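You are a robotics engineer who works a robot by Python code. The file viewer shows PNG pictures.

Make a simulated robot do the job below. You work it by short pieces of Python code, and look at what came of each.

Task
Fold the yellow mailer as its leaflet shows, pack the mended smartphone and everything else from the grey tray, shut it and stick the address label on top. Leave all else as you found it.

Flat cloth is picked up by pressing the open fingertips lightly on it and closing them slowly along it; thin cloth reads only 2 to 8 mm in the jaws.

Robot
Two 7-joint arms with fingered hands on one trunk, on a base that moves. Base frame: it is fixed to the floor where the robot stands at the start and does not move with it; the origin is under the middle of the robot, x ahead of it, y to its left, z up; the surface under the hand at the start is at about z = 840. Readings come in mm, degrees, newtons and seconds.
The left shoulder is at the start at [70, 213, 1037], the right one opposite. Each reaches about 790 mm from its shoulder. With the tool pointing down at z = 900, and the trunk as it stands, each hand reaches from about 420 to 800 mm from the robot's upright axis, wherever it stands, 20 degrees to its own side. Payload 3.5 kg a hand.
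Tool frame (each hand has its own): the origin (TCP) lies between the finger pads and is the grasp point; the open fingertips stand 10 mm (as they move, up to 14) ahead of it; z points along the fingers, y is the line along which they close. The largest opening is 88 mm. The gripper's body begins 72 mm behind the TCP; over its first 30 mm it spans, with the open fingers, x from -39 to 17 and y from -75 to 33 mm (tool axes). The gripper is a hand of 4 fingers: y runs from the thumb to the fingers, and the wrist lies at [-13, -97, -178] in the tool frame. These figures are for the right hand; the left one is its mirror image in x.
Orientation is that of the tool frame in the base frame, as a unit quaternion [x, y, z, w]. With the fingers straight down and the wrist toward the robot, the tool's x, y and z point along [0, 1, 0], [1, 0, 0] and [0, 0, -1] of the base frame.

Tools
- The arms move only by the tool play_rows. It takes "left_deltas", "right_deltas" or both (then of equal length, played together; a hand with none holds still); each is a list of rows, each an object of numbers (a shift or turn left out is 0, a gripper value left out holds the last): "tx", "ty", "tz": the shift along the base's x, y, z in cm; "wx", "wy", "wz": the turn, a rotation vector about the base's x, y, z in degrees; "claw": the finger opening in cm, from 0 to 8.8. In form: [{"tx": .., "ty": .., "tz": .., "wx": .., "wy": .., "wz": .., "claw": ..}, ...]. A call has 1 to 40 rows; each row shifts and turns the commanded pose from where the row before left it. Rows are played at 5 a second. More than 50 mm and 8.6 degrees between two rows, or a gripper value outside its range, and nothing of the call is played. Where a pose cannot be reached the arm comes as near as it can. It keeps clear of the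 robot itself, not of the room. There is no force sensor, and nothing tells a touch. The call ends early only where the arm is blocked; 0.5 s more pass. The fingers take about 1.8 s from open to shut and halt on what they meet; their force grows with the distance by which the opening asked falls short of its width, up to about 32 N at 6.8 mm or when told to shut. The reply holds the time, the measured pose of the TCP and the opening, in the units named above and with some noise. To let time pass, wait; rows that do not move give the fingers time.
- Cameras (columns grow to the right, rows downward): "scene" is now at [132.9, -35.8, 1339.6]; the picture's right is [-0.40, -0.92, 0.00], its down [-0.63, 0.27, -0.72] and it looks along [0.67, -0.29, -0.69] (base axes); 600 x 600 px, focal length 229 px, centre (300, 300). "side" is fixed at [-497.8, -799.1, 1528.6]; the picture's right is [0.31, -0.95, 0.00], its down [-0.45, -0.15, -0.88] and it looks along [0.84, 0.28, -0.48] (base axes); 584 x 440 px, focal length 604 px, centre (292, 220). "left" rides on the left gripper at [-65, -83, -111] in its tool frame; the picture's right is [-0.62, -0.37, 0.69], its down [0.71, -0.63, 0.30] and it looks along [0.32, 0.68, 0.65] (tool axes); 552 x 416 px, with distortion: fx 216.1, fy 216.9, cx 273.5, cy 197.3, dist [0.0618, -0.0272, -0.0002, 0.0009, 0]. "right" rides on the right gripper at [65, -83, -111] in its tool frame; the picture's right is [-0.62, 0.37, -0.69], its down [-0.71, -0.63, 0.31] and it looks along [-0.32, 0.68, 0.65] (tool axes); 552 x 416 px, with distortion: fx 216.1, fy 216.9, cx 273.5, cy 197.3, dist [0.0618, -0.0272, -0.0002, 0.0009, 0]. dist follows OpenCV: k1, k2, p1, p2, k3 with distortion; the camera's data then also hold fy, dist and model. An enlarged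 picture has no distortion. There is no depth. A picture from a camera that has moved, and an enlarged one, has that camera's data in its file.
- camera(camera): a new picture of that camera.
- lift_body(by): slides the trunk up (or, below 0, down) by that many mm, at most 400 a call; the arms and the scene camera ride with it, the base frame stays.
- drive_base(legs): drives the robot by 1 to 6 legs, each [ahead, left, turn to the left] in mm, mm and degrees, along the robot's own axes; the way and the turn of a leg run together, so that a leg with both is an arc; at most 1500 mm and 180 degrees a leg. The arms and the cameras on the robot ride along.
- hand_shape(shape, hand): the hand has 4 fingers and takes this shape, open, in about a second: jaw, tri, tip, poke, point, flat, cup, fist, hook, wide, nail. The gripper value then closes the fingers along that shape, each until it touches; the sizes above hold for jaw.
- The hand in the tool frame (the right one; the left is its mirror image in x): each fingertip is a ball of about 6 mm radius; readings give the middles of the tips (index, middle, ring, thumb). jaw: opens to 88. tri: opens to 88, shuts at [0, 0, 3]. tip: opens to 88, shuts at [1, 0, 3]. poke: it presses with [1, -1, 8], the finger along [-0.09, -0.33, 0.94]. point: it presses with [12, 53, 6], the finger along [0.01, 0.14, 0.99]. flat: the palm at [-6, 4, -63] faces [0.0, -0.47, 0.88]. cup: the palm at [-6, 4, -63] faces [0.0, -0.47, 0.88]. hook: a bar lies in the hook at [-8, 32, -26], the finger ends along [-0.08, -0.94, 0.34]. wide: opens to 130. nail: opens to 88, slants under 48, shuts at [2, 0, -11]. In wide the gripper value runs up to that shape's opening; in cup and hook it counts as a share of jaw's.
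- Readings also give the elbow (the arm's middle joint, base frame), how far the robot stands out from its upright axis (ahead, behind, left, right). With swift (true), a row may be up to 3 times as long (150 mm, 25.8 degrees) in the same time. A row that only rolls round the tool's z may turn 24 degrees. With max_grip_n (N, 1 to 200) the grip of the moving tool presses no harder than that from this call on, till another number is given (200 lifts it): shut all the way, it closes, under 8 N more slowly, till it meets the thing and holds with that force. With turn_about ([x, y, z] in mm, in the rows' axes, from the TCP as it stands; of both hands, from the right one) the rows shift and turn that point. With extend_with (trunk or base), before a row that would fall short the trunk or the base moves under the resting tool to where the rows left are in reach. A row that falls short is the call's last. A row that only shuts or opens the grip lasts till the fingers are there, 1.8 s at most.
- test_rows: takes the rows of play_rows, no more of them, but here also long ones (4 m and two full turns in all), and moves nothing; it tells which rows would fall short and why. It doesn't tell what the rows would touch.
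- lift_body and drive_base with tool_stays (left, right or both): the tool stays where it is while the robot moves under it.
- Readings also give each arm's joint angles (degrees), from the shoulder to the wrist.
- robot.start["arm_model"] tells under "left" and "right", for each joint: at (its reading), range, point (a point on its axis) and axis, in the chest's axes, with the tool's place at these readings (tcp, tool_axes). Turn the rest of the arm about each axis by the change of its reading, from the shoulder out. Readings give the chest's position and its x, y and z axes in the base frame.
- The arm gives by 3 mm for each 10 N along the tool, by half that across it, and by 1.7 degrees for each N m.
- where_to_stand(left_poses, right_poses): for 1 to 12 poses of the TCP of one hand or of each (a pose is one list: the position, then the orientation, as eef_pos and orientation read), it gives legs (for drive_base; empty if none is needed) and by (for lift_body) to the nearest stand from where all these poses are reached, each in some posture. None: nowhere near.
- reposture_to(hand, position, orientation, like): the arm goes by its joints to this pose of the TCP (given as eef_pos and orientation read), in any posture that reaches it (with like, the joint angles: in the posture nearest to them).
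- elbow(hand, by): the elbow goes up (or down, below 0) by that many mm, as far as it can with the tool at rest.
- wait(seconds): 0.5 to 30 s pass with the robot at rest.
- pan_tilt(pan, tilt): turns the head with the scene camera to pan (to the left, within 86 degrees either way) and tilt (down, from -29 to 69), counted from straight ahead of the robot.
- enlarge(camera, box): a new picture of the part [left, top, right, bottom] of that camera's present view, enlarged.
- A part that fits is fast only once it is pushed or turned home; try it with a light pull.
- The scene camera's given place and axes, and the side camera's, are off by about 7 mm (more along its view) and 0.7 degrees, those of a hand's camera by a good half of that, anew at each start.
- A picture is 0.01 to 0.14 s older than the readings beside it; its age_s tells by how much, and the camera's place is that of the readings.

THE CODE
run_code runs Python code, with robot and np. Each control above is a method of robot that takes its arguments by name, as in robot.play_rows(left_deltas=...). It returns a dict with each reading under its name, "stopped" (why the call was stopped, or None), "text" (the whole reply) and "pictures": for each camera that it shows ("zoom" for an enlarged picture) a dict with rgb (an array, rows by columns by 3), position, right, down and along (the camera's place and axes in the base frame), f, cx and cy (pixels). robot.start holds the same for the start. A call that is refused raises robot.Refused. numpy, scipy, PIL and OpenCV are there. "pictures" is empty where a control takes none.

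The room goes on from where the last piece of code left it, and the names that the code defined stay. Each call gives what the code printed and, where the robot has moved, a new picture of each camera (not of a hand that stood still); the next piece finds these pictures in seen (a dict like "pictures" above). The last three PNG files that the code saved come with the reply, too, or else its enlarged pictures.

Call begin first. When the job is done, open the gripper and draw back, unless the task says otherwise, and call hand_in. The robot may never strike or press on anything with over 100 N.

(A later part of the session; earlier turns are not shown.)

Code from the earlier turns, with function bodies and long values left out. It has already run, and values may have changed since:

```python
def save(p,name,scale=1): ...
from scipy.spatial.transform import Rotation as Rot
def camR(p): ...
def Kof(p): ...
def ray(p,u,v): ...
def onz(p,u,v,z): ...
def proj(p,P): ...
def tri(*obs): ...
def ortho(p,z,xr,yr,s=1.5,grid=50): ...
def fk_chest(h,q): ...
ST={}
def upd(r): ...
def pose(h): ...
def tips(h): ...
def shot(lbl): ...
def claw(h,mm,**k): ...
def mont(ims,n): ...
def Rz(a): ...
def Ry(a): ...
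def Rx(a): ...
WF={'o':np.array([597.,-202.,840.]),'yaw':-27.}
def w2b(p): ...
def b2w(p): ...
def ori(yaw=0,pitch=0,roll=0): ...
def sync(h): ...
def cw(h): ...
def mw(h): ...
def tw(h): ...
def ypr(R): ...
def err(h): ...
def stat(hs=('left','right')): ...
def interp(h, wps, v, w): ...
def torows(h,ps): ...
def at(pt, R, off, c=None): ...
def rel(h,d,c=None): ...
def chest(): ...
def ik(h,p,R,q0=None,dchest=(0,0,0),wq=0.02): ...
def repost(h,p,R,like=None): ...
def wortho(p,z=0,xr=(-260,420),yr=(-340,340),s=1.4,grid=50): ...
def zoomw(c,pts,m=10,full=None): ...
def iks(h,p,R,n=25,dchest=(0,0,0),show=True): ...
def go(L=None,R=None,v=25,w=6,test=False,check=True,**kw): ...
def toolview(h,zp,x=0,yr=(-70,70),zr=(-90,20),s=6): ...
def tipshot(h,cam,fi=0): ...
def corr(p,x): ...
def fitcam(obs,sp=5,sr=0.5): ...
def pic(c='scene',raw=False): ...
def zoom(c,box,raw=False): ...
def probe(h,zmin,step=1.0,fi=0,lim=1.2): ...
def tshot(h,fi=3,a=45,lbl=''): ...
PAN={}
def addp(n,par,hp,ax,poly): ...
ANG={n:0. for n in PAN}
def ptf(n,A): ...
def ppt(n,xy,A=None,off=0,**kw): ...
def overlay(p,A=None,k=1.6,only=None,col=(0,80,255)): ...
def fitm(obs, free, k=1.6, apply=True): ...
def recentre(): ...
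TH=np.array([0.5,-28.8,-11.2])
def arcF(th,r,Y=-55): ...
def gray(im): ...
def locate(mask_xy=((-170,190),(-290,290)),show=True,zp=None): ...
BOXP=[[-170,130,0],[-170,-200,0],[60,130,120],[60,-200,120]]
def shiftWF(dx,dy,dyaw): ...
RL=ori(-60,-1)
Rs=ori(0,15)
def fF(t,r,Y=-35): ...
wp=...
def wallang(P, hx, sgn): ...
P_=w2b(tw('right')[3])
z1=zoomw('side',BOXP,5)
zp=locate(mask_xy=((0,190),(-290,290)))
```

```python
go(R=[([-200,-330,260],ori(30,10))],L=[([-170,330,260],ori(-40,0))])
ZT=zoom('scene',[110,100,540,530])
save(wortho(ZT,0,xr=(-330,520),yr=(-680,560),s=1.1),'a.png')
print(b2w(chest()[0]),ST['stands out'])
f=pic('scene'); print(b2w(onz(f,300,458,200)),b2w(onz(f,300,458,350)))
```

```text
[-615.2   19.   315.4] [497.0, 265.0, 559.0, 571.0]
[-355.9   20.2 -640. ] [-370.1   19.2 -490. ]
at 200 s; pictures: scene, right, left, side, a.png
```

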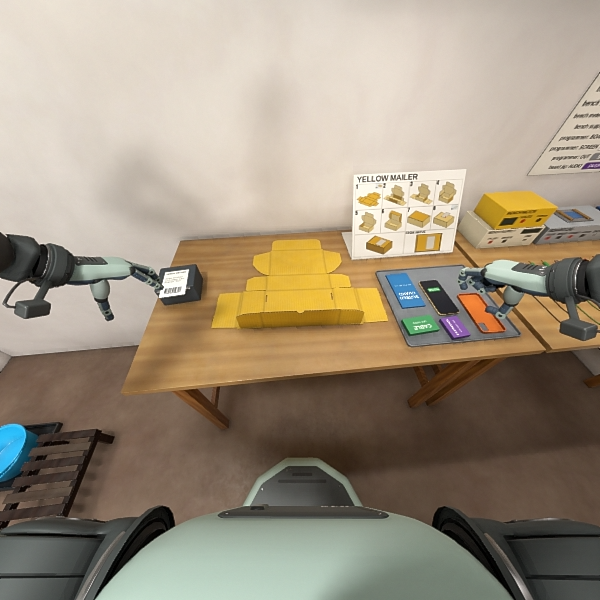

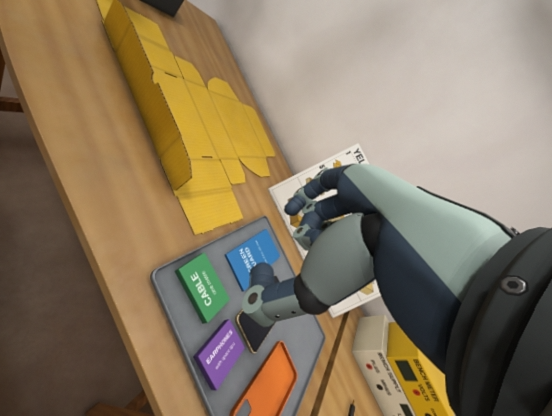

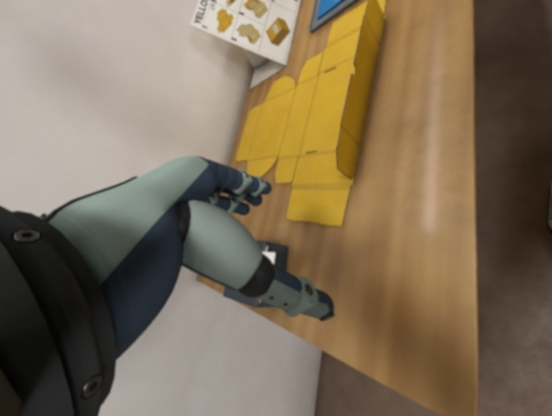

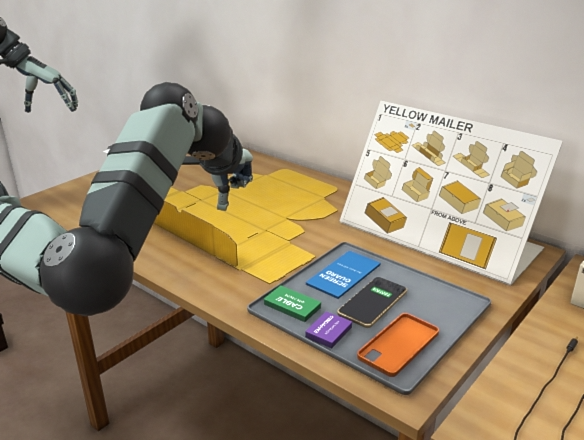

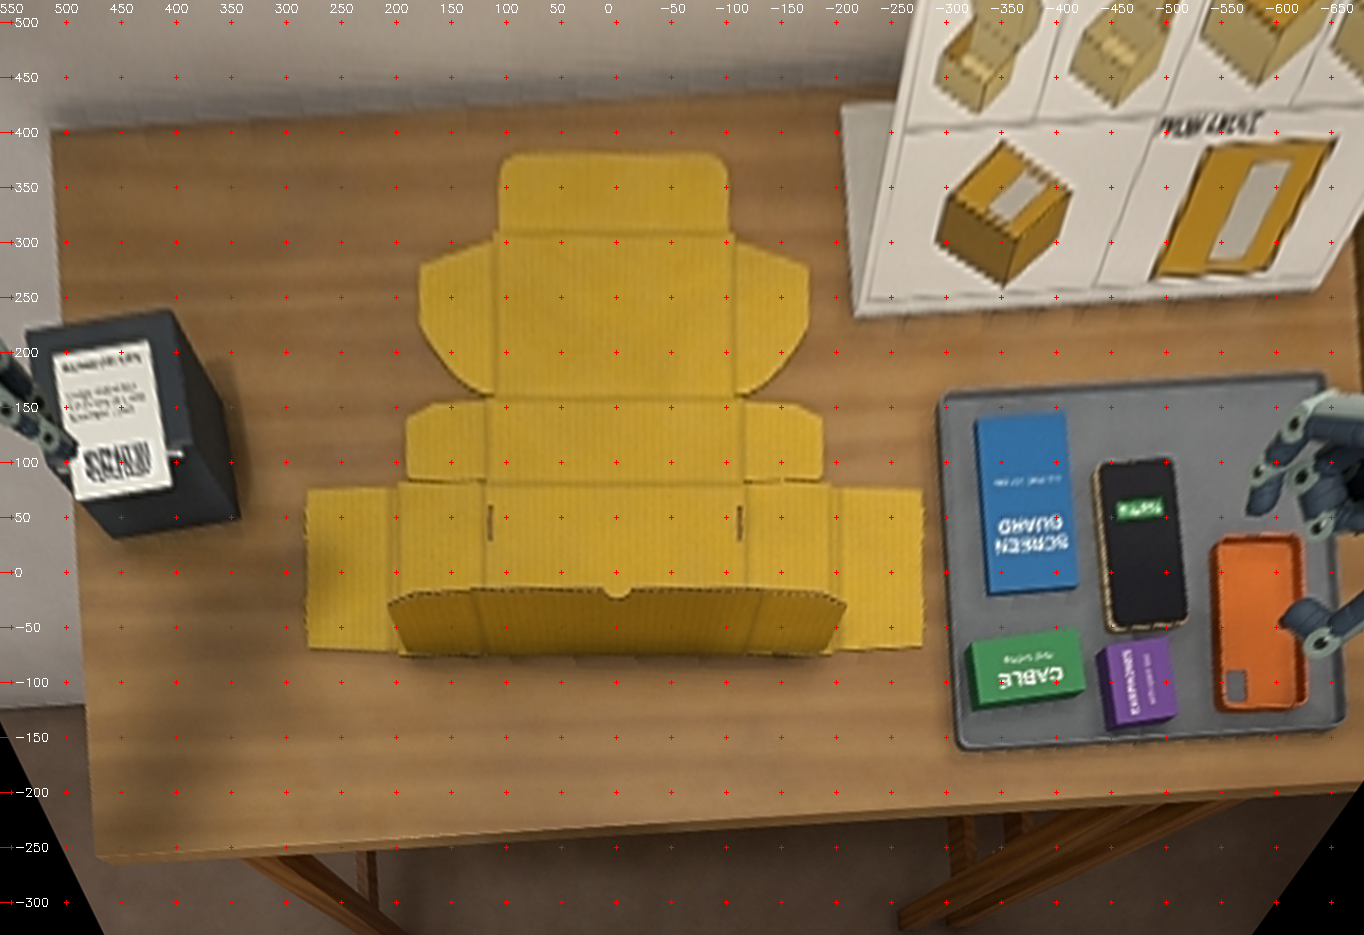

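```python
TF={'o':w2b([-231,0,0]),'yaw':-21.3}
def t2w(p): return b2w(np.array(p,float)@Rz(TF['yaw']).T+TF['o'])
def w2t(p): return (w2b(p)-TF['o'])@Rz(TF['yaw'])
def tori(y=0,p=0,r=0): return ori(y+TF['yaw']-WF['yaw'],p,r)
OBST={'disp':(w2t([[30,455,0],[45,343,0],[165,355,0],[150,468,0]]),75),'tray':(w2t([[-162,-308,0],[160,-292,0],[182,-648,0],[-142,-665,0]]),30),'leaf':(w2t([[230,-215,0],[425,-203,0],[450,-620,0],[256,-635,0]]),300)}
print({k:v[0][:,:2].round().tolist() for k,v in OBST.items()})
def hand_spheres(h,ft=None):
    ft=np.array(ST[h+'_fingertips'] if ft is None else ft,float).copy(); m=np.array([1 if h=='right' else -1,1,1.]); ft=ft*m; S=[]
    for i,(mc,nm) in enumerate(zip([(8,30,-68),(-8,33,-68),(-25,26,-66)],['idx','mid','ring'])):
        mc=np.array(mc,float);t=ft[i];d=t-mc;L=np.linalg.norm(d);u=d/L;n=np.array([0,u[2],-u[1]]);n/=np.linalg.norm(n)
        a,b=37.,min(42.,22+0.27*L);x=np.clip((a*a-b*b+L*L)/(2*L),-a,a);pip=mc+u*x+n*np.sqrt(max(a*a-x*x,0))
        dip=(pip+t)/2+n*max(0,(42-b))*0.7
        S+=[(mc,9,nm+'MCP'),((mc+pip)/2,7,nm+'prox'),(pip,7,nm+'PIP'),(dip,6.5,nm+'DIP'),(t,6,nm+'tip')]
    tb=np.array([2,-20,-72.]);t=ft[3];L=np.linalg.norm(t-tb);u=(t-tb)/L;n=np.array([0,-u[2],u[1]]);bl=np.sqrt(max(0,40**2-(L/2)**2))
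    S+=[(tb,15,'thenar'),(tb+u*L*.2+n*bl*.4,13,'thenar2'),(tb+u*L*.4+n*bl*.75,9.5,'thMCP'),(tb+u*L*.8+n*bl*.7,7.5,'thIP'),(t,6,'thtip')]
    for x in(3,-24):
        for y,z in[(16,-75),(-2,-87),(-20,-97),(-36,-106)]: S.append((np.array([x,y,z],float),15,'palm'))
    S+=[(np.array([-12.6,-62,-132]),40,'flange'),(np.array([-12.6,-97,-178]),45,'wrist'),(np.array([68,-88,-116.]),20,'cam'),(np.array([38,-75,-122.]),12,'cambr')]
    return np.array([s[0] for s in S])*m,np.array([s[1] for s in S],float),[s[2] for s in S]
def body(h,p,R,ft=None,q=None,arm=True):
    c,r,n=hand_spheres(h,ft); c=p+c@R.T; e=0
    if arm:
        q,e,pts=ik(h,p,R,q); ex=[(pts[4]+(pts[3]-pts[4])*t,44+14*t*t,'fore') for t in np.linspace(0,1,6)]+[(pts[3]+(pts[1]-pts[3])*t,60,'upper') for t in (.25,.5,.75)]
        c=np.vstack([c,[x[0] for x in ex]]);r=np.r_[r,[x[1] for x in ex]];n=n+[x[2] for x in ex]
    return c,r,n,q,e
def dpoly(P,poly):
    # 2D distance of points to a polygon (0 inside)
    A=poly;B=np.roll(poly,-1,0);D=B-A;t=np.clip(((P[:,None]-A)*D).sum(2)/(D*D).sum(1),0,1);d=np.linalg.norm(P[:,None]-A-t[...,None]*D,axis=2).min(1)
    y=P[:,1:2];cr=((A[:,1]>y)!=(B[:,1]>y))&(P[:,0:1]<A[:,0]+(y-A[:,1])*D[:,0]/np.where(D[:,1]==0,1e-9,D[:,1]))
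    return np.where(cr.sum(1)%2==1,0,d)
def clear(h,p,R,A=None,ft=None,q=None,other=None,lim=12,arm=True,skip=(),pr=True):
    A=dict(ANG,**(A or {})); c,r,n,q,e=body(h,np.array(p,float),R,ft,q,arm); out=[]
    for k,P in PAN.items():
        if k in skip: continue
        Rp,t=ptf(k,A);l=(c-t)@Rp;d=np.hypot(dpoly(l[:,:2],P['poly'][:,:2]),np.maximum(np.abs(l[:,2]-1.5)-1.5,0))-r
        for i in np.argsort(d)[:2]:
            if d[i]<lim: out.append((round(d[i]),k,n[i]))
    ct=w2t(c)
    for k,(pl,hh) in list(OBST.items())+[('table',(np.array([[0,-700],[0,472],[655,472],[655,-700.]]),0))]:
        d=np.hypot(dpoly(ct[:,:2],pl[:,:2]),np.maximum(ct[:,2]-hh,0))-r;i=d.argmin()
        if d[i]<(lim if k=='table' else lim+20): out.append((round(d[i]),k,n[i]))
    if other is not None:
        h2='left' if h=='right' else 'right';c2,r2,n2,_,_=body(h2,np.array(other[0],float),other[1],other[2] if len(other)>2 else None,None,arm)
        d=np.linalg.norm(c[:,None]-c2,axis=2)-r[:,None]-r2;i,j=np.unravel_index(d.argmin(),d.shape)
        if d[i,j]<40: out.append((round(d[i,j]),'OTHER '+n2[j],n[i]))
    if pr: print(np.round(p),'ik%.0f'%e,np.round(q).astype(int) if arm else '',sorted(out))
    return q
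def blank_clear(A):
    pts=w2t(np.vstack([PAN[k]['poly']@ptf(k,A)[0].T+ptf(k,A)[1] for k in PAN])); pts=np.vstack([pts,(pts[1:]+pts[:-1])/2])
    return {k:round(dpoly(pts[:,:2],v[0][:,:2]).min()) for k,v in OBST.items()},round(pts[:,0].min())
d0=TF['yaw']-WF['yaw']
DR=[(t2w([231,0,0])*0,0),(t2w([125,30,0]),d0),(t2w([110,30,0]),d0+20),(t2w([105,0,0]),d0+40),(t2w([105,-60,0]),d0+60),(t2w([120,-90,0]),d0+75),(t2w([140,-100,0]),d0+90)]
for i in range(len(DR)-1):
    for t in(.5,1):
        c=DR[i][0]*(1-t)+DR[i+1][0]*t;y=DR[i][1]*(1-t)+DR[i+1][1]*t
        print(round(y),blank_clear(dict(ANG,dx=c[0],dy=c[1],dyaw=y)))
JAW={'right':[[4.3,49,2.4],[-9.5,50,4],[-22.9,49.6,-.1],[.2,-50.1,.8]]}; JAW['left']=(np.array(JAW['right'])*[-1,1,1]).tolist()
q=None
for c,y in DR:
    p=c+Rz(y)@np.array([115,0,8.]); q=clear('left',p,ori(y-85,-1),dict(dx=c[0],dy=c[1],dyaw=y),JAW['left'],q,skip=('B','bot','lid'))
```

```text
{'disp': [[289.0, 438.0], [297.0, 325.0], [417.0, 330.0], [409.0, 444.0]], 'tray': [[50.0, -312.0], [372.0, -316.0], [372.0, -672.0], [48.0, -669.0]], 'leaf': [[447.0, -243.0], [642.0, -243.0], [642.0, -661.0], [447.0, -664.0]]}
2 ({'disp': 58, 'tray': 40, 'leaf': 67}, 94)
4 ({'disp': 102, 'tray': 62, 'leaf': 109}, 47)
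14 ({'disp': 77, 'tray': 57, 'leaf': 151}, -1)
24 ({'disp': 38, 'tray': 58, 'leaf': 179}, -51)
34 ({'disp': 45, 'tray': 53, 'leaf': 149}, -92)
44 ({'disp': 15, 'tray': 56, 'leaf': 133}, -127)
54 ({'disp': 21, 'tray': 52, 'leaf': 119}, -153)
64 ({'disp': 62, 'tray': 55, 'leaf': 109}, -170)
71 ({'disp': 68, 'tray': 69, 'leaf': 93}, -171)
79 ({'disp': 76, 'tray': 85, 'leaf': 76}, -166)
86 ({'disp': 70, 'tray': 116, 'leaf': 66}, -155)
94 ({'disp': 82, 'tray': 134, 'leaf': 78}, -140)
[115.   0.   8.] ik70 [ 83  -6  36  11   0 -54 -85] [(-3, 'table', 'midtip')]
[ 7. 45.  8.] ik0 [ 96   7  36  46   1 -46 -84] [(-3, 'table', 'midtip')]
[-18.  83.   8.] ik0 [105  18  36  74   6 -21 -74] [(-3, 'table', 'midtip')]
[-43.  86.   8.] ik0 [109  21  38  90  15   1 -57] [(-3, 'table', 'midtip')]
[-71.  50.   8.] ik0 [110  14  44  98  31  18 -29] [(-3, 'table', 'midtip')]
[-83.  30.   8.] ik0 [109   6  49  97  46  22  -5] [(-3, 'table', 'midtip')]
[-92.  24.   8.] ik0 [107  -1  52  93  60  20  15] [(-3, 'table', 'midtip')]
at 200 s; pictures: none, as the robot has not moved
```

```python
off=np.array([40,10,9.5]); RL=ori(-60,-1)
go(L=[([-40,200,200],RL),(off+[0,0,110],RL),(off+[0,0,9],RL)]); go(L=[(off,RL)],v=4)
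c,y=DR[1]
go(L=[(c+Rz(y)@off,Rz(y)@RL)],v=12); stat(['left'])
go(L=[rel('left',[0,0,110]),([-110,260,200],ori(-50,0))])
shiftWF(c[0],c[1],y)
zp=locate(mask_xy=((-10,190),(-290,290))); save(overlay(zp),'a.png'); print(w2t([0,0,0]))
```

```text
L tcp [-68.   46.7  12.8] ypr [-56.9   0.    0.2] err [ 0.8 -3.4  3.3] [-0.7 -0.7 -0.4] gap 86.1 idx [-45.2   2.9  10.5] th [-93.2  87.6  10.3] q [104  24  50  91  20  -3 -74]
WF [ 539.9 -133.6  840. ] -21.3
cc 0.556 shift 149.4 51.2 -4.97
WF [ 697.7 -140.2  840. ] -26.27
[274.4  81.2   0. ]
at 216 s; pictures: scene, left, side, a.png
```

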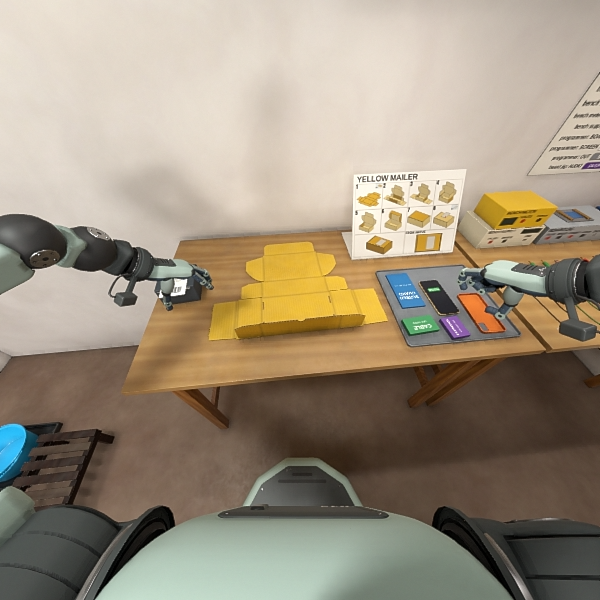

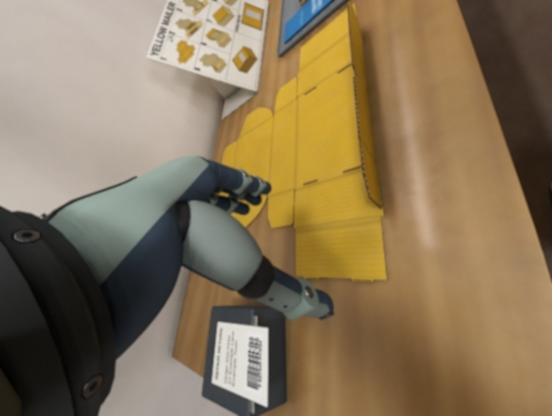

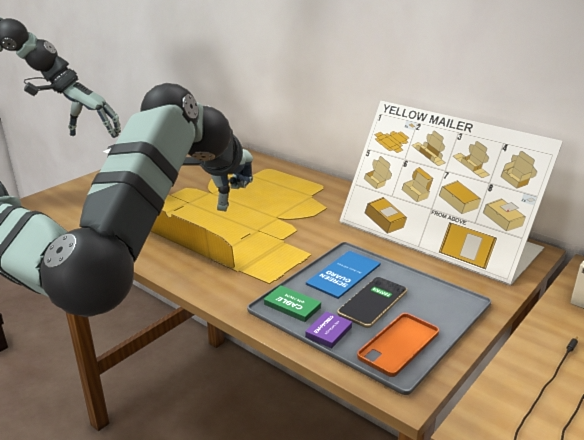

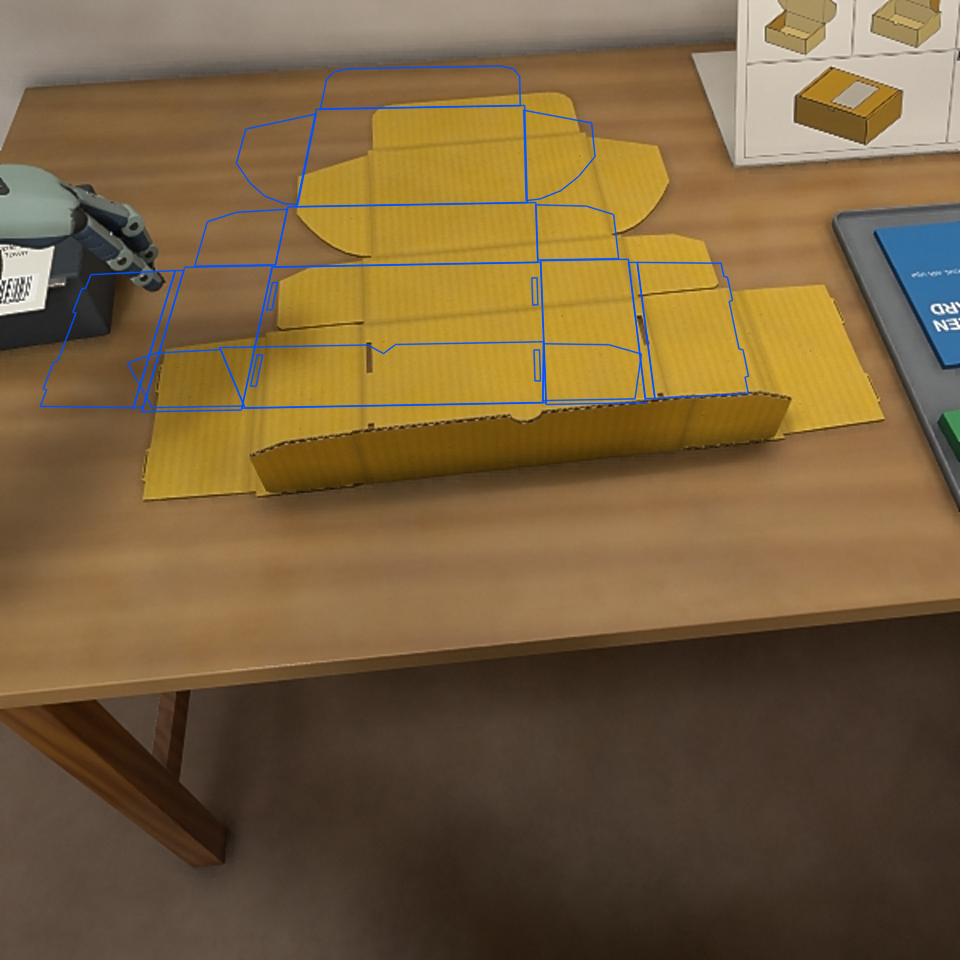

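```python
WF.update(o=np.array([622.2,-213.2,840.]),yaw=-24.83)
fitm([(zp,'Il',(-71,277),(143,498)),(zp,'Ir',(-71,-277),(884,420)),(zp,'Ir',(71,-277),(826,285)),(zp,'Wr',(272,-175.6),(659,146))],['dx','dy','dyaw']); recentre()
zp=locate(mask_xy=((0,190),(-290,290)),zp=zp); save(overlay(zp),'a.png'); print(w2t([0,0,0]))
```

```text
{'dx': -21.0, 'dy': 6.0, 'dyaw': 4.4} res [ 0.8 -0.1 -0.1  0.3 -1.1  0.1  0.3  0.4]
WF [ 605.7 -198.9  840. ] -20.48
cc 0.949 shift -1.5 -0.2 0.36
WF [ 604.2 -198.6  840. ] -20.12
[208.5  -7.1   0. ]
at 216 s; pictures: a.png
```

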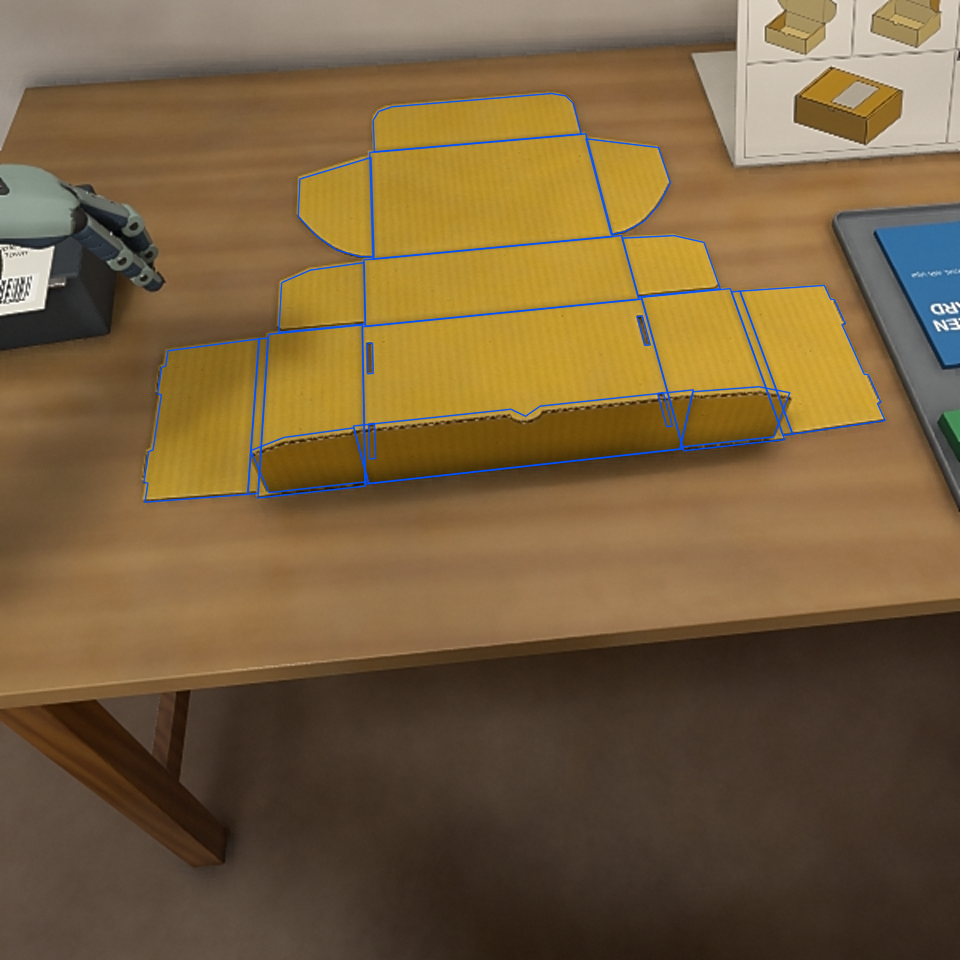

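```python
upd(robot.hand_shape(shape='jaw',hand='right'))
go(R=[([-120,-200,200],ori(10,0),50),([-77,-30,130],ori(0,0),50)])
go(R=[([-77,-30,48],ori(0,0))],v=15)
claw('right',0,max_grip_n=25); stat(['right']); print(ST['right_fingertips'])
def boxpose(tx,ty,tyaw): return t2w([tx,ty,0]),tyaw+TF['yaw']-WF['yaw']
def carry(h,legs,v=12,w=3):
    p,R=cw(h); wp=[]
    for l in legs:
        c,y=boxpose(*l); wp.append((c+Rz(y)@p,Rz(y)@R))
    go(**{h[0].upper():wp},v=v,w=w); shiftWF(c[0],c[1],y)
carry('right',[(165,15,1),(125,30,3),(115,30,12),(110,30,20)])
stat(['right'])
zp=zoomw('scene',[[-170,290,0],[-170,-290,0],[380,150,0],[380,-150,0]],3); save(overlay(zp),'a.png')
```

```text
R tcp [-79.1 -29.2  46.9] ypr [ 0.2  0.1 -0.2] err [-2.1  0.8 -1.1] [-0.2 -0.1  0.2] gap 0.0 idx [-77.2 -22.4  45.3] th [-86.6 -28.7  45.1] q [114   9  52 104  49  22  -5]
[[6.8, 1.9, 1.6], [-7.8, 2.1, 3.5], [-23.9, 2.0, 0.0], [0.6, -7.5, 1.8]]
WF [ 525.9 -128.2  840. ] -1.3
R tcp [-78.4 -28.3  47.7] ypr [-0.3  0.2  0. ] err [-1.4  1.7 -0.3] [ 0.  -0.2 -0.3] gap 0.0 idx [-73.1 -22.8  45.6] th [-84.5 -25.9  45.6] q [115  16  54 123  44  30 -17]
at 234 s; pictures: scene, right, side, a.png
```

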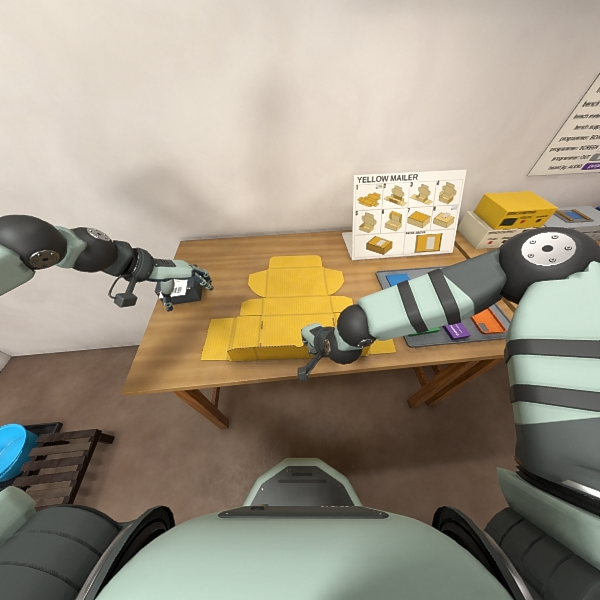

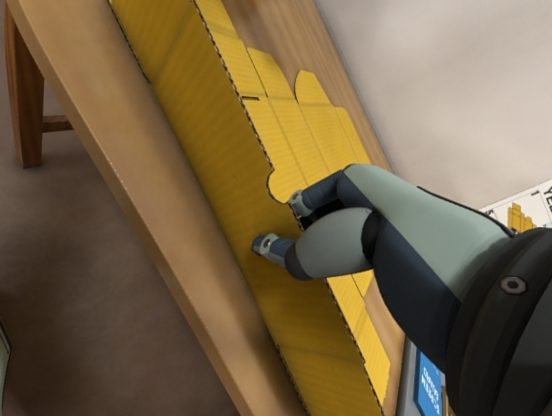

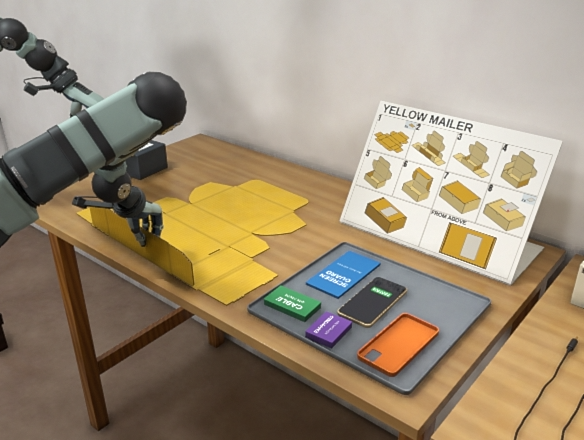

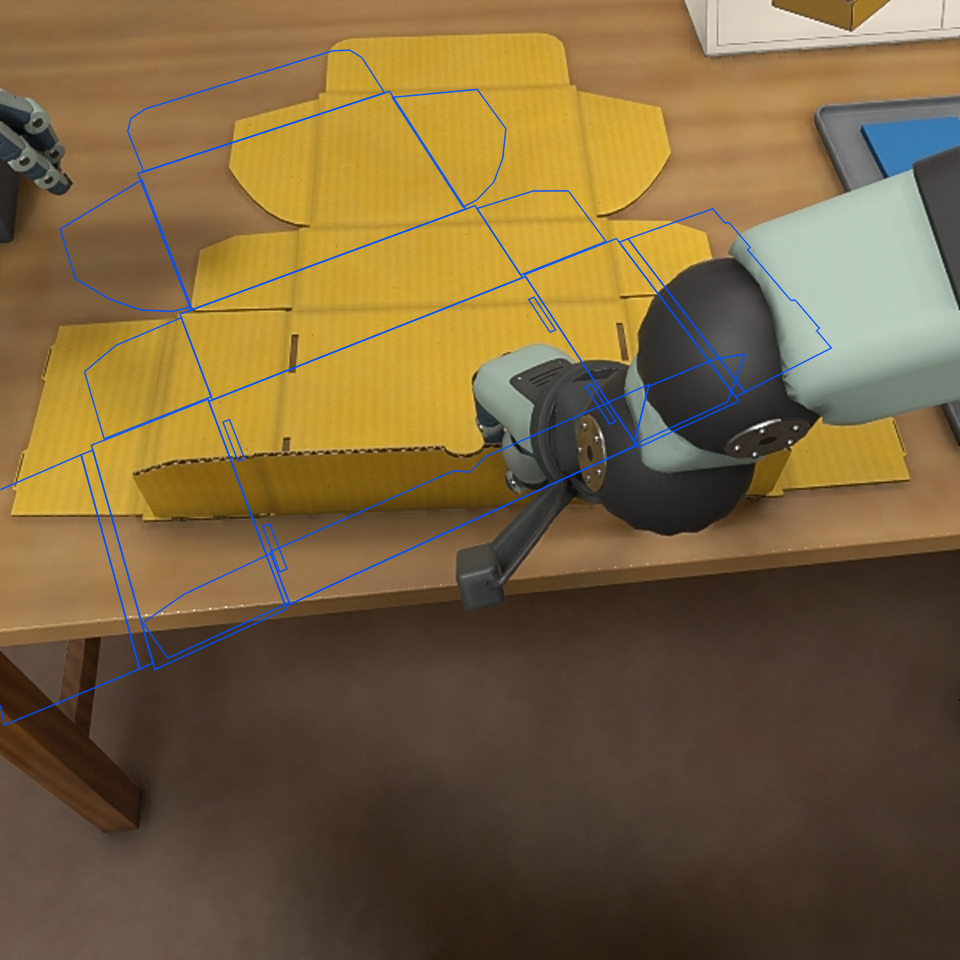

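```python
fitm([(zp,'Il',(-71,277),(12,515)),(zp,'Il',(71,277),(60,326)),(zp,'Ir',(-71,-277),(909,480)),(zp,'Wr',(272,-175.6),(661,108)),(zp,'Wl',(272,175.6),(236,121))],['dx','dy','dyaw']); recentre()
fitm([(zp,'Fel',(-136,187.5),(134,474)),(zp,'F',(-152.3,12),(441,449))],['F'])
print(w2t([0,0,0]),WF['yaw']-TF['yaw']); stat()
upd(robot.hand_shape(shape='poke',hand='left'))
PK={'left':[[-2.5,-2,2.7],[8.1,-2.7,-38.9],[21.1,-6.6,-46.8],[-4.7,-2.8,-35.0]]}; PK['right']=(np.array(PK['left'])*[-1,1,1]).tolist()
pr,Rr=cw('right'); pr=pr.copy()
LEG=[(122,40,0),(115,35,10),(110,30,20),(105,0,40),(105,-60,60),(120,-90,75),(140,-100,90)]
WL=[];WR=[];q=None;q2=None
for l in LEG:
    c,y=boxpose(*l); A=dict(dx=c[0],dy=c[1],dyaw=y)
    WR.append((c+Rz(y)@pr,tori(np.clip(l[2]+5,18,85),0))); WL.append(at(c+Rz(y)@np.array([-76.2+7,102,42]),tori(-70+l[2]*0.75,0),PK['left'][0]))
    q=clear('left',*WL[-1],A,PK['left'],q,other=WR[-1]); q2=clear('right',*WR[-1],A,None,q2,skip=('F',)); print(blank_clear(dict(ANG,**A)))
```

```text
{'dx': 4.5, 'dy': -31.7, 'dyaw': -23.7} res [ 0.3  0.1  0.8 -0.1 -0.8  0.2 -0.5 -0.   0.2  0.6]
WF [ 529.7 -160.   840. ] -24.97
{'F': 88.4} res [-1.2 -0.  -0.4 -0.1]
[125.1   1.7   0. ] -3.6723908936445078
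L tcp [ -6.4 251.1 198.7] ypr [-49.9  -0.2   0. ] err [-2.1  0.6 -1.3] [0.2 0.1 0. ] gap 80.1 idx [ 21.5 210.5 196.2] th [-38.7 289.  197.1] q [142  60  44 106  45 -24 -84]
R tcp [-77.3 -30.2  47.7] ypr [23.4  0.2  0. ] err [-2.   1.  -0.3] [ 0.1 -0.1 -0.3] gap 0.0 idx [-74.6 -23.   45.6] th [-83.8 -30.4  45.6] q [115  16  54 123  44  30 -17]
[-78. 135.  45.] ik0 [117  51  44 121  24  -2 -89] [(-5, 'Fel', 'thIP'), (0, 'F', 'thtip'), (1, 'F', 'idxtip'), (7, 'Fel', 'thMCP')]
[-79.   2.  48.] ik0 [115   9  57 120  49  29  -8] []
({'disp': 104, 'tray': 72, 'leaf': 120}, 44)
[-100.  115.   45.] ik0 [117  50  45 129  25  10 -78] [(-5, 'Fel', 'thIP'), (0, 'F', 'thtip'), (1, 'F', 'idxtip'), (7, 'Fel', 'thMCP')]
[-78. -16.  48.] ik0 [115  13  56 122  47  30 -11] []
({'disp': 72, 'tray': 62, 'leaf': 156}, -3)
[-118.   93.   45.] ik0 [116  45  47 134  27  21 -65] [(-5, 'Fel', 'thIP'), (0, 'F', 'thtip'), (1, 'F', 'idxtip'), (7, 'Fel', 'thMCP')]
[-73. -32.  48.] ik0 [115  20  54 123  39  28 -27] []
({'disp': 38, 'tray': 58, 'leaf': 179}, -51)
[-137.   24.   45.] ik0 [116  18  54 136  43  36 -19] [(-5, 'Fel', 'thIP'), (0, 'F', 'thtip'), (1, 'F', 'idxtip'), (7, 'Fel', 'thMCP')]
[-53. -78.  48.] ik0 [114  34  48 117  24  10 -65] []
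({'disp': 15, 'tray': 56, 'leaf': 133}, -127)
[-135.  -78.   45.] ik0 [116 -10  63 118  62  27  18] [(-3, 'Fel', 'thIP'), (0, 'F', 'idxPIP'), (0, 'F', 'thtip'), (8, 'Fel', 'thMCP')]
[ -22. -144.   48.] ik0 [115  40  42 102  18 -18 -93] []
({'disp': 62, 'tray': 55, 'leaf': 109}, -170)
[-110. -138.   45.] ik0 [110 -21  68  97  71  20  21] [(-2, 'F', 'idxPIP'), (-2, 'Fel', 'thIP'), (-1, 'F', 'idxDIP'), (8, 'Fel', 'thMCP')]
[  17. -172.   48.] ik0 [ 112   33   38   83   14  -40 -106] []
({'disp': 76, 'tray': 85, 'leaf': 76}, -166)
[ -74. -174.   45.] ik18 [ 95 -21  79  76  82  28  10] [(-3, 'F', 'idxPIP'), (-1, 'F', 'idxDIP'), (0, 'Fel', 'thIP'), (9, 'Fel', 'thtip')]
[  57. -174.   48.] ik0 [ 106   26   38   65   12  -53 -109] []
({'disp': 82, 'tray': 134, 'leaf': 78}, -140)
at 238 s; pictures: scene, left, side
```

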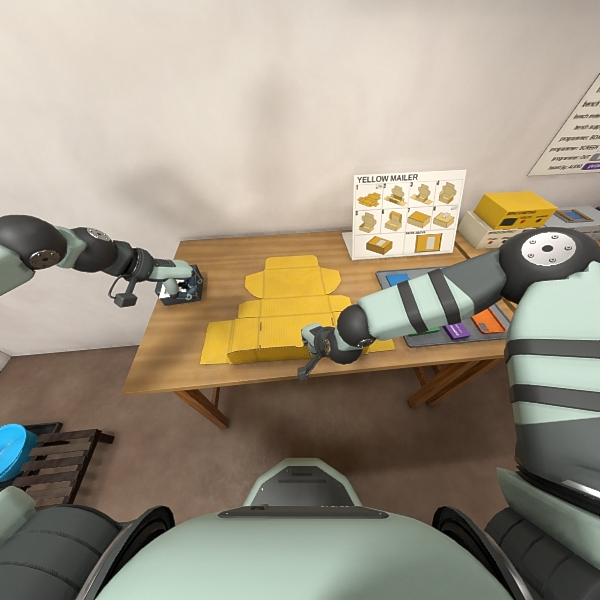

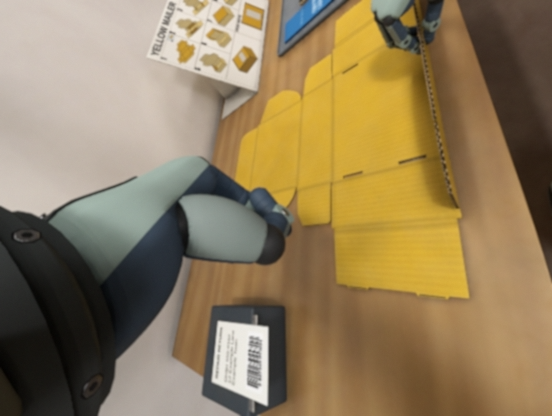

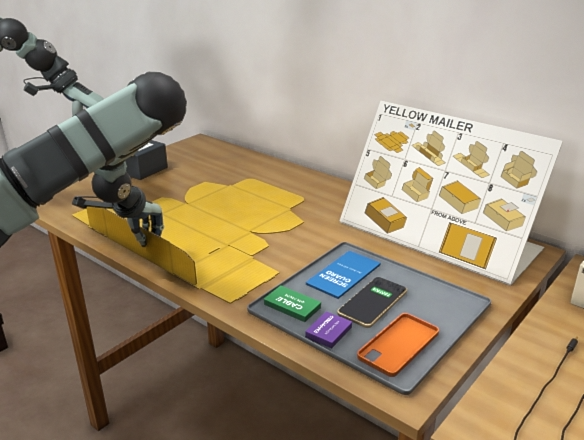

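```python
LEG=[(125,2,-3.7),(122,25,0),(113,25,10),(105,15,20),(100,0,30),(98,-25,40),(100,-45,50),(105,-65,60),(120,-90,75),(140,-100,90)]
WL=[];WR=[];q=None
for l in LEG:
    c,y=boxpose(*l); A=dict(dx=c[0],dy=c[1],dyaw=y)
    WR.append((c+Rz(y)@pr,tori(np.clip(l[2]+3,18,85),0))); WL.append(at(c+Rz(y)@np.array([-76.2+6.5,102,60]),tori(-70+l[2]*0.45,0),PK['left'][0]))
    q=clear('left',*WL[-1],A,PK['left'],q,other=WR[-1],lim=6); print('    ',blank_clear(dict(ANG,**A)))
go(L=[(WL[0][0]+[10,0,80],WL[0][1]),(WL[0][0]+[10,0,0],WL[0][1]),WL[0]],v=15)
for i in range(1,6): go(L=[WL[i]],R=[WR[i]],v=60,w=8,test=True) if 0 else None
def both(WLs,WRs,n=4,**kw):
    # synchronised two-hand path, n rows per leg
    L=[];R=[]
    for lst,out,h in((WLs,L,'left'),(WRs,R,'right')):
        p0,Ra=cw(h)
        for wp in lst:
            rv=Rot.from_matrix(wp[1]@Ra.T).as_rotvec()
            for i in range(1,n+1): out.append((p0+(wp[0]-p0)*i/n,Rot.from_rotvec(rv*i/n).as_matrix()@Ra)+tuple(wp[2:]))
            p0,Ra=wp[0],wp[1]
    return go(L=L,R=R,v=49,w=8.5,**kw)
both(WL[1:6],WR[1:6],4); stat()
c,y=boxpose(*LEG[5]); A=dict(ANG,dx=c[0],dy=c[1],dyaw=y)
zp=zoom('scene',[130,215,430,515]); save(overlay(zp,A),'a.png')
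```

```text
[-67. 101.  63.] ik0 [117  45  48 119  25  -4 -84] [(1, 'F', 'idxtip'), (4, 'F', 'idxDIP')]
     ({'disp': 98, 'tray': 32, 'leaf': 81}, 35)
[-78. 120.  63.] ik0 [119  49  47 122  26  -2 -85] [(1, 'F', 'idxtip'), (3, 'F', 'idxDIP')]
     ({'disp': 106, 'tray': 57, 'leaf': 106}, 44)
[-102.  104.   63.] ik0 [119  49  47 129  27   7 -77] [(1, 'F', 'idxtip'), (2, 'F', 'idxDIP')]
     ({'disp': 82, 'tray': 52, 'leaf': 147}, -5)
[-122.   77.   63.] ik0 [118  43  49 134  28  16 -66] [(1, 'F', 'idxDIP'), (1, 'F', 'idxtip')]
     ({'disp': 52, 'tray': 43, 'leaf': 182}, -56)
[-136.   43.   63.] ik0 [117  33  52 136  31  24 -51] [(0, 'F', 'idxDIP'), (1, 'F', 'idxtip')]
     ({'disp': 60, 'tray': 38, 'leaf': 152}, -100)
[-143.   -3.   63.] ik0 [117  20  57 134  37  29 -33] [(-1, 'F', 'idxDIP'), (1, 'F', 'idxtip')]
     ({'disp': 40, 'tray': 31, 'leaf': 127}, -134)
[-142.  -44.   63.] ik0 [117   9  60 129  43  29 -19] [(-2, 'F', 'idxDIP'), (1, 'F', 'idxtip')]
     ({'disp': 36, 'tray': 37, 'leaf': 114}, -158)
[-135.  -84.   63.] ik0 [117  -1  63 121  48  26 -10] [(-3, 'F', 'idxDIP'), (1, 'F', 'idxtip')]
     ({'disp': 67, 'tray': 50, 'leaf': 106}, -170)
[-110. -139.   63.] ik0 [115 -11  65 105  52  21  -5] [(-5, 'F', 'idxDIP'), (1, 'F', 'idxtip')]
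     ({'disp': 76, 'tray': 85, 'leaf': 76}, -166)
[ -73. -175.   63.] ik0 [113 -18  64  88  54  15  -5] [(-6, 'F', 'idxDIP'), (1, 'F', 'idxtip')]
     ({'disp': 82, 'tray': 134, 'leaf': 78}, -140)
L tcp [-145.    -5.    62.3] ypr [-48.5  -0.3   0.2] err [-2.1 -2.4 -0.4] [ 0.4  0.1 -0.1] gap 0.2 idx [-146.2   -6.1   59.2] th [-150.1   -7.1   96.1] q [118  19  56 134  36  29 -33]
R tcp [ -59.3 -102.9   45.3] ypr [47.   0.2 -0.3] err [-1.   0.1 -2.7] [-0.1 -0.3  0.3] gap 0.0 idx [-61.2 -99.6  43.7] th [ -64.3 -109.8   43.2] q [115  39  46 120  24  12 -67]
at 247 s; pictures: scene, right, left, side, a.png
```

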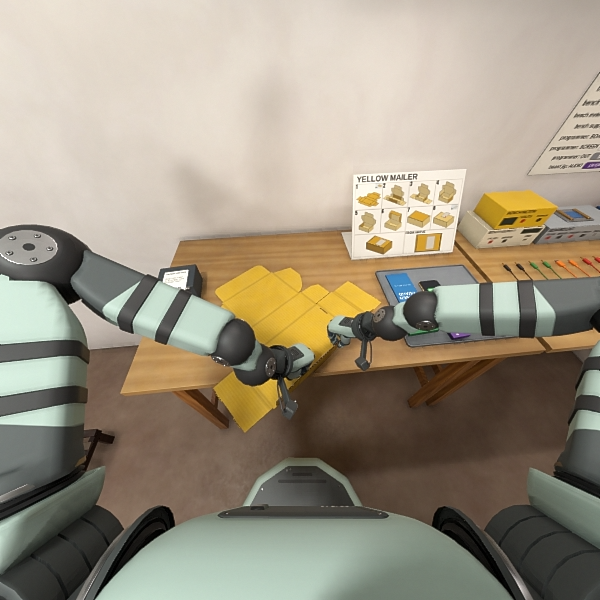

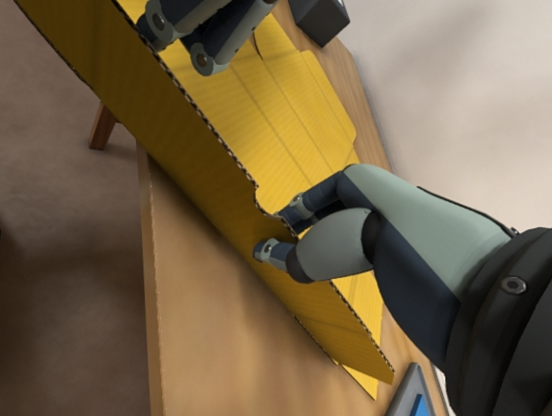

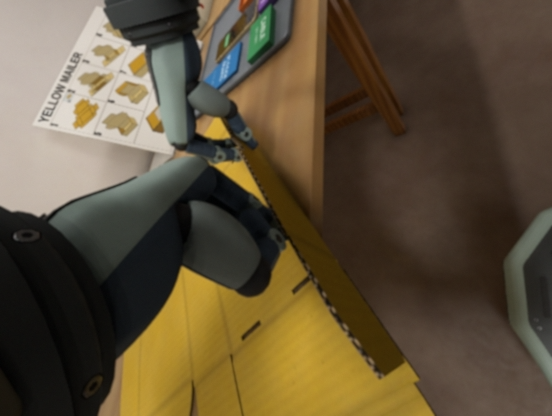

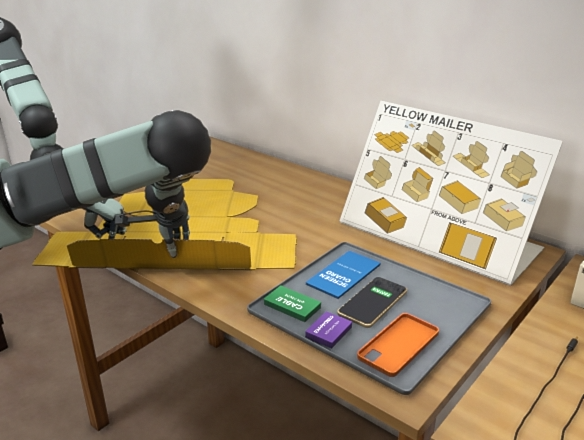

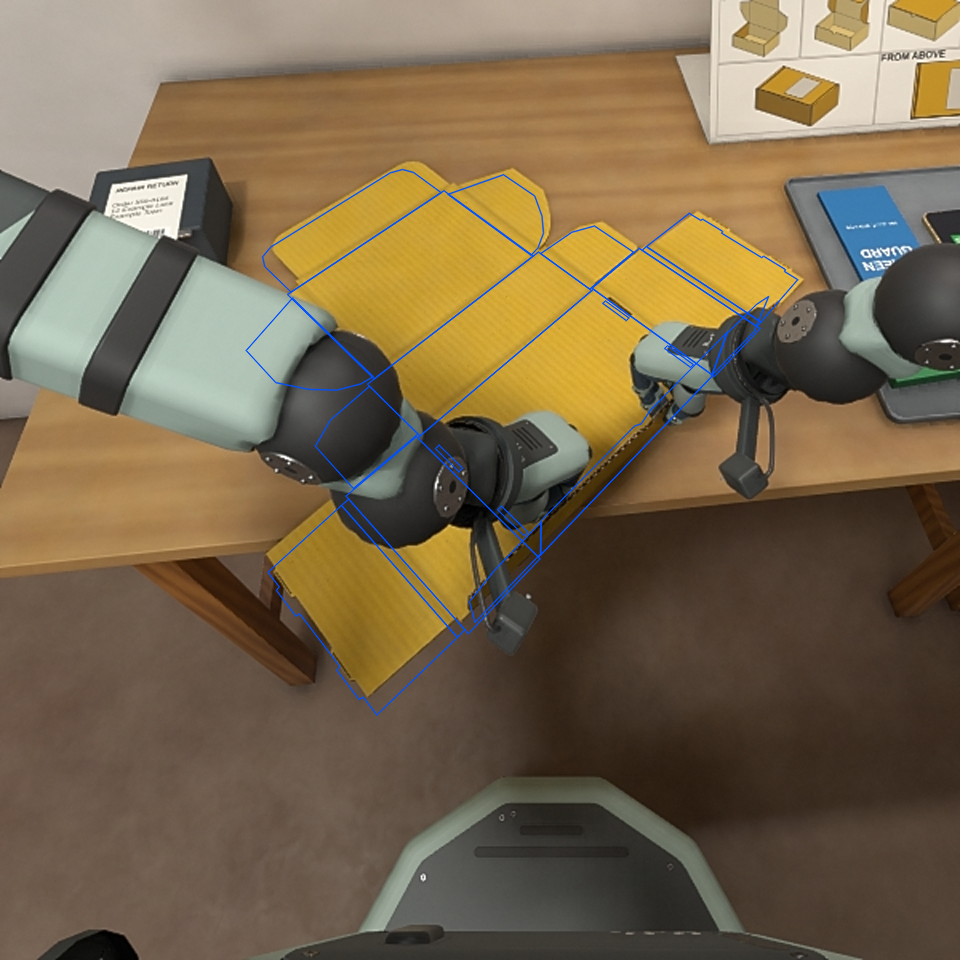

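```python
both(WL[6:],WR[6:],5); stat()
c,y=boxpose(*LEG[-1]); shiftWF(c[0],c[1],y)
claw('right',50)
go(L=[rel('left',[15,0,0]),rel('left',[15,0,90])],R=[rel('right',[0,0,5]),rel('right',[0,0,100])])
go(L=[(t2w([60,300,220]),tori(-60,10))],R=[(t2w([100,-330,220]),tori(60,10))])
def locT(mask=((0,190),(-290,290))):
    zp=zoomw('scene',[[-90,290,0],[-90,-290,0],[380,150,0],[380,-150,0],[-90,190,80]],5); return locate(mask_xy=mask,zp=zp)
zp=locT(((-50,190),(-290,290))); save(overlay(zp),'a.png'); print(w2t([0,0,0]),WF['yaw']-TF['yaw'])
```

```text
L tcp [ -74.9 -177.3   60.7] ypr [-25.7  -0.1  -0.1] err [-1.9 -2.  -2. ] [0.  0.2 0.2] gap 0.2 idx [ -76.8 -179.1   59.5] th [ -79.1 -180.7   95.6] q [114 -19  63  89  53  14  -3]
R tcp [  56.1 -174.3   46.6] ypr [89.3  0.2 -0.1] err [-1.2 -0.6 -1.4] [ 0.2 -0.1  0.6] gap 0.0 idx [  52.5 -173.2   45. ] th [  57.1 -182.8   44.5] q [ 106   26   38   66   12  -52 -110]
WF [ 506.7 -260.2  840. ] 68.7
cc 0.905 shift 2.8 -1.8 -0.21
WF [ 509.4 -258.3  840. ] 68.49
[141.8 -97.2   0. ] 89.78565673828125
at 262 s; pictures: scene, right, left, side, a.png
```

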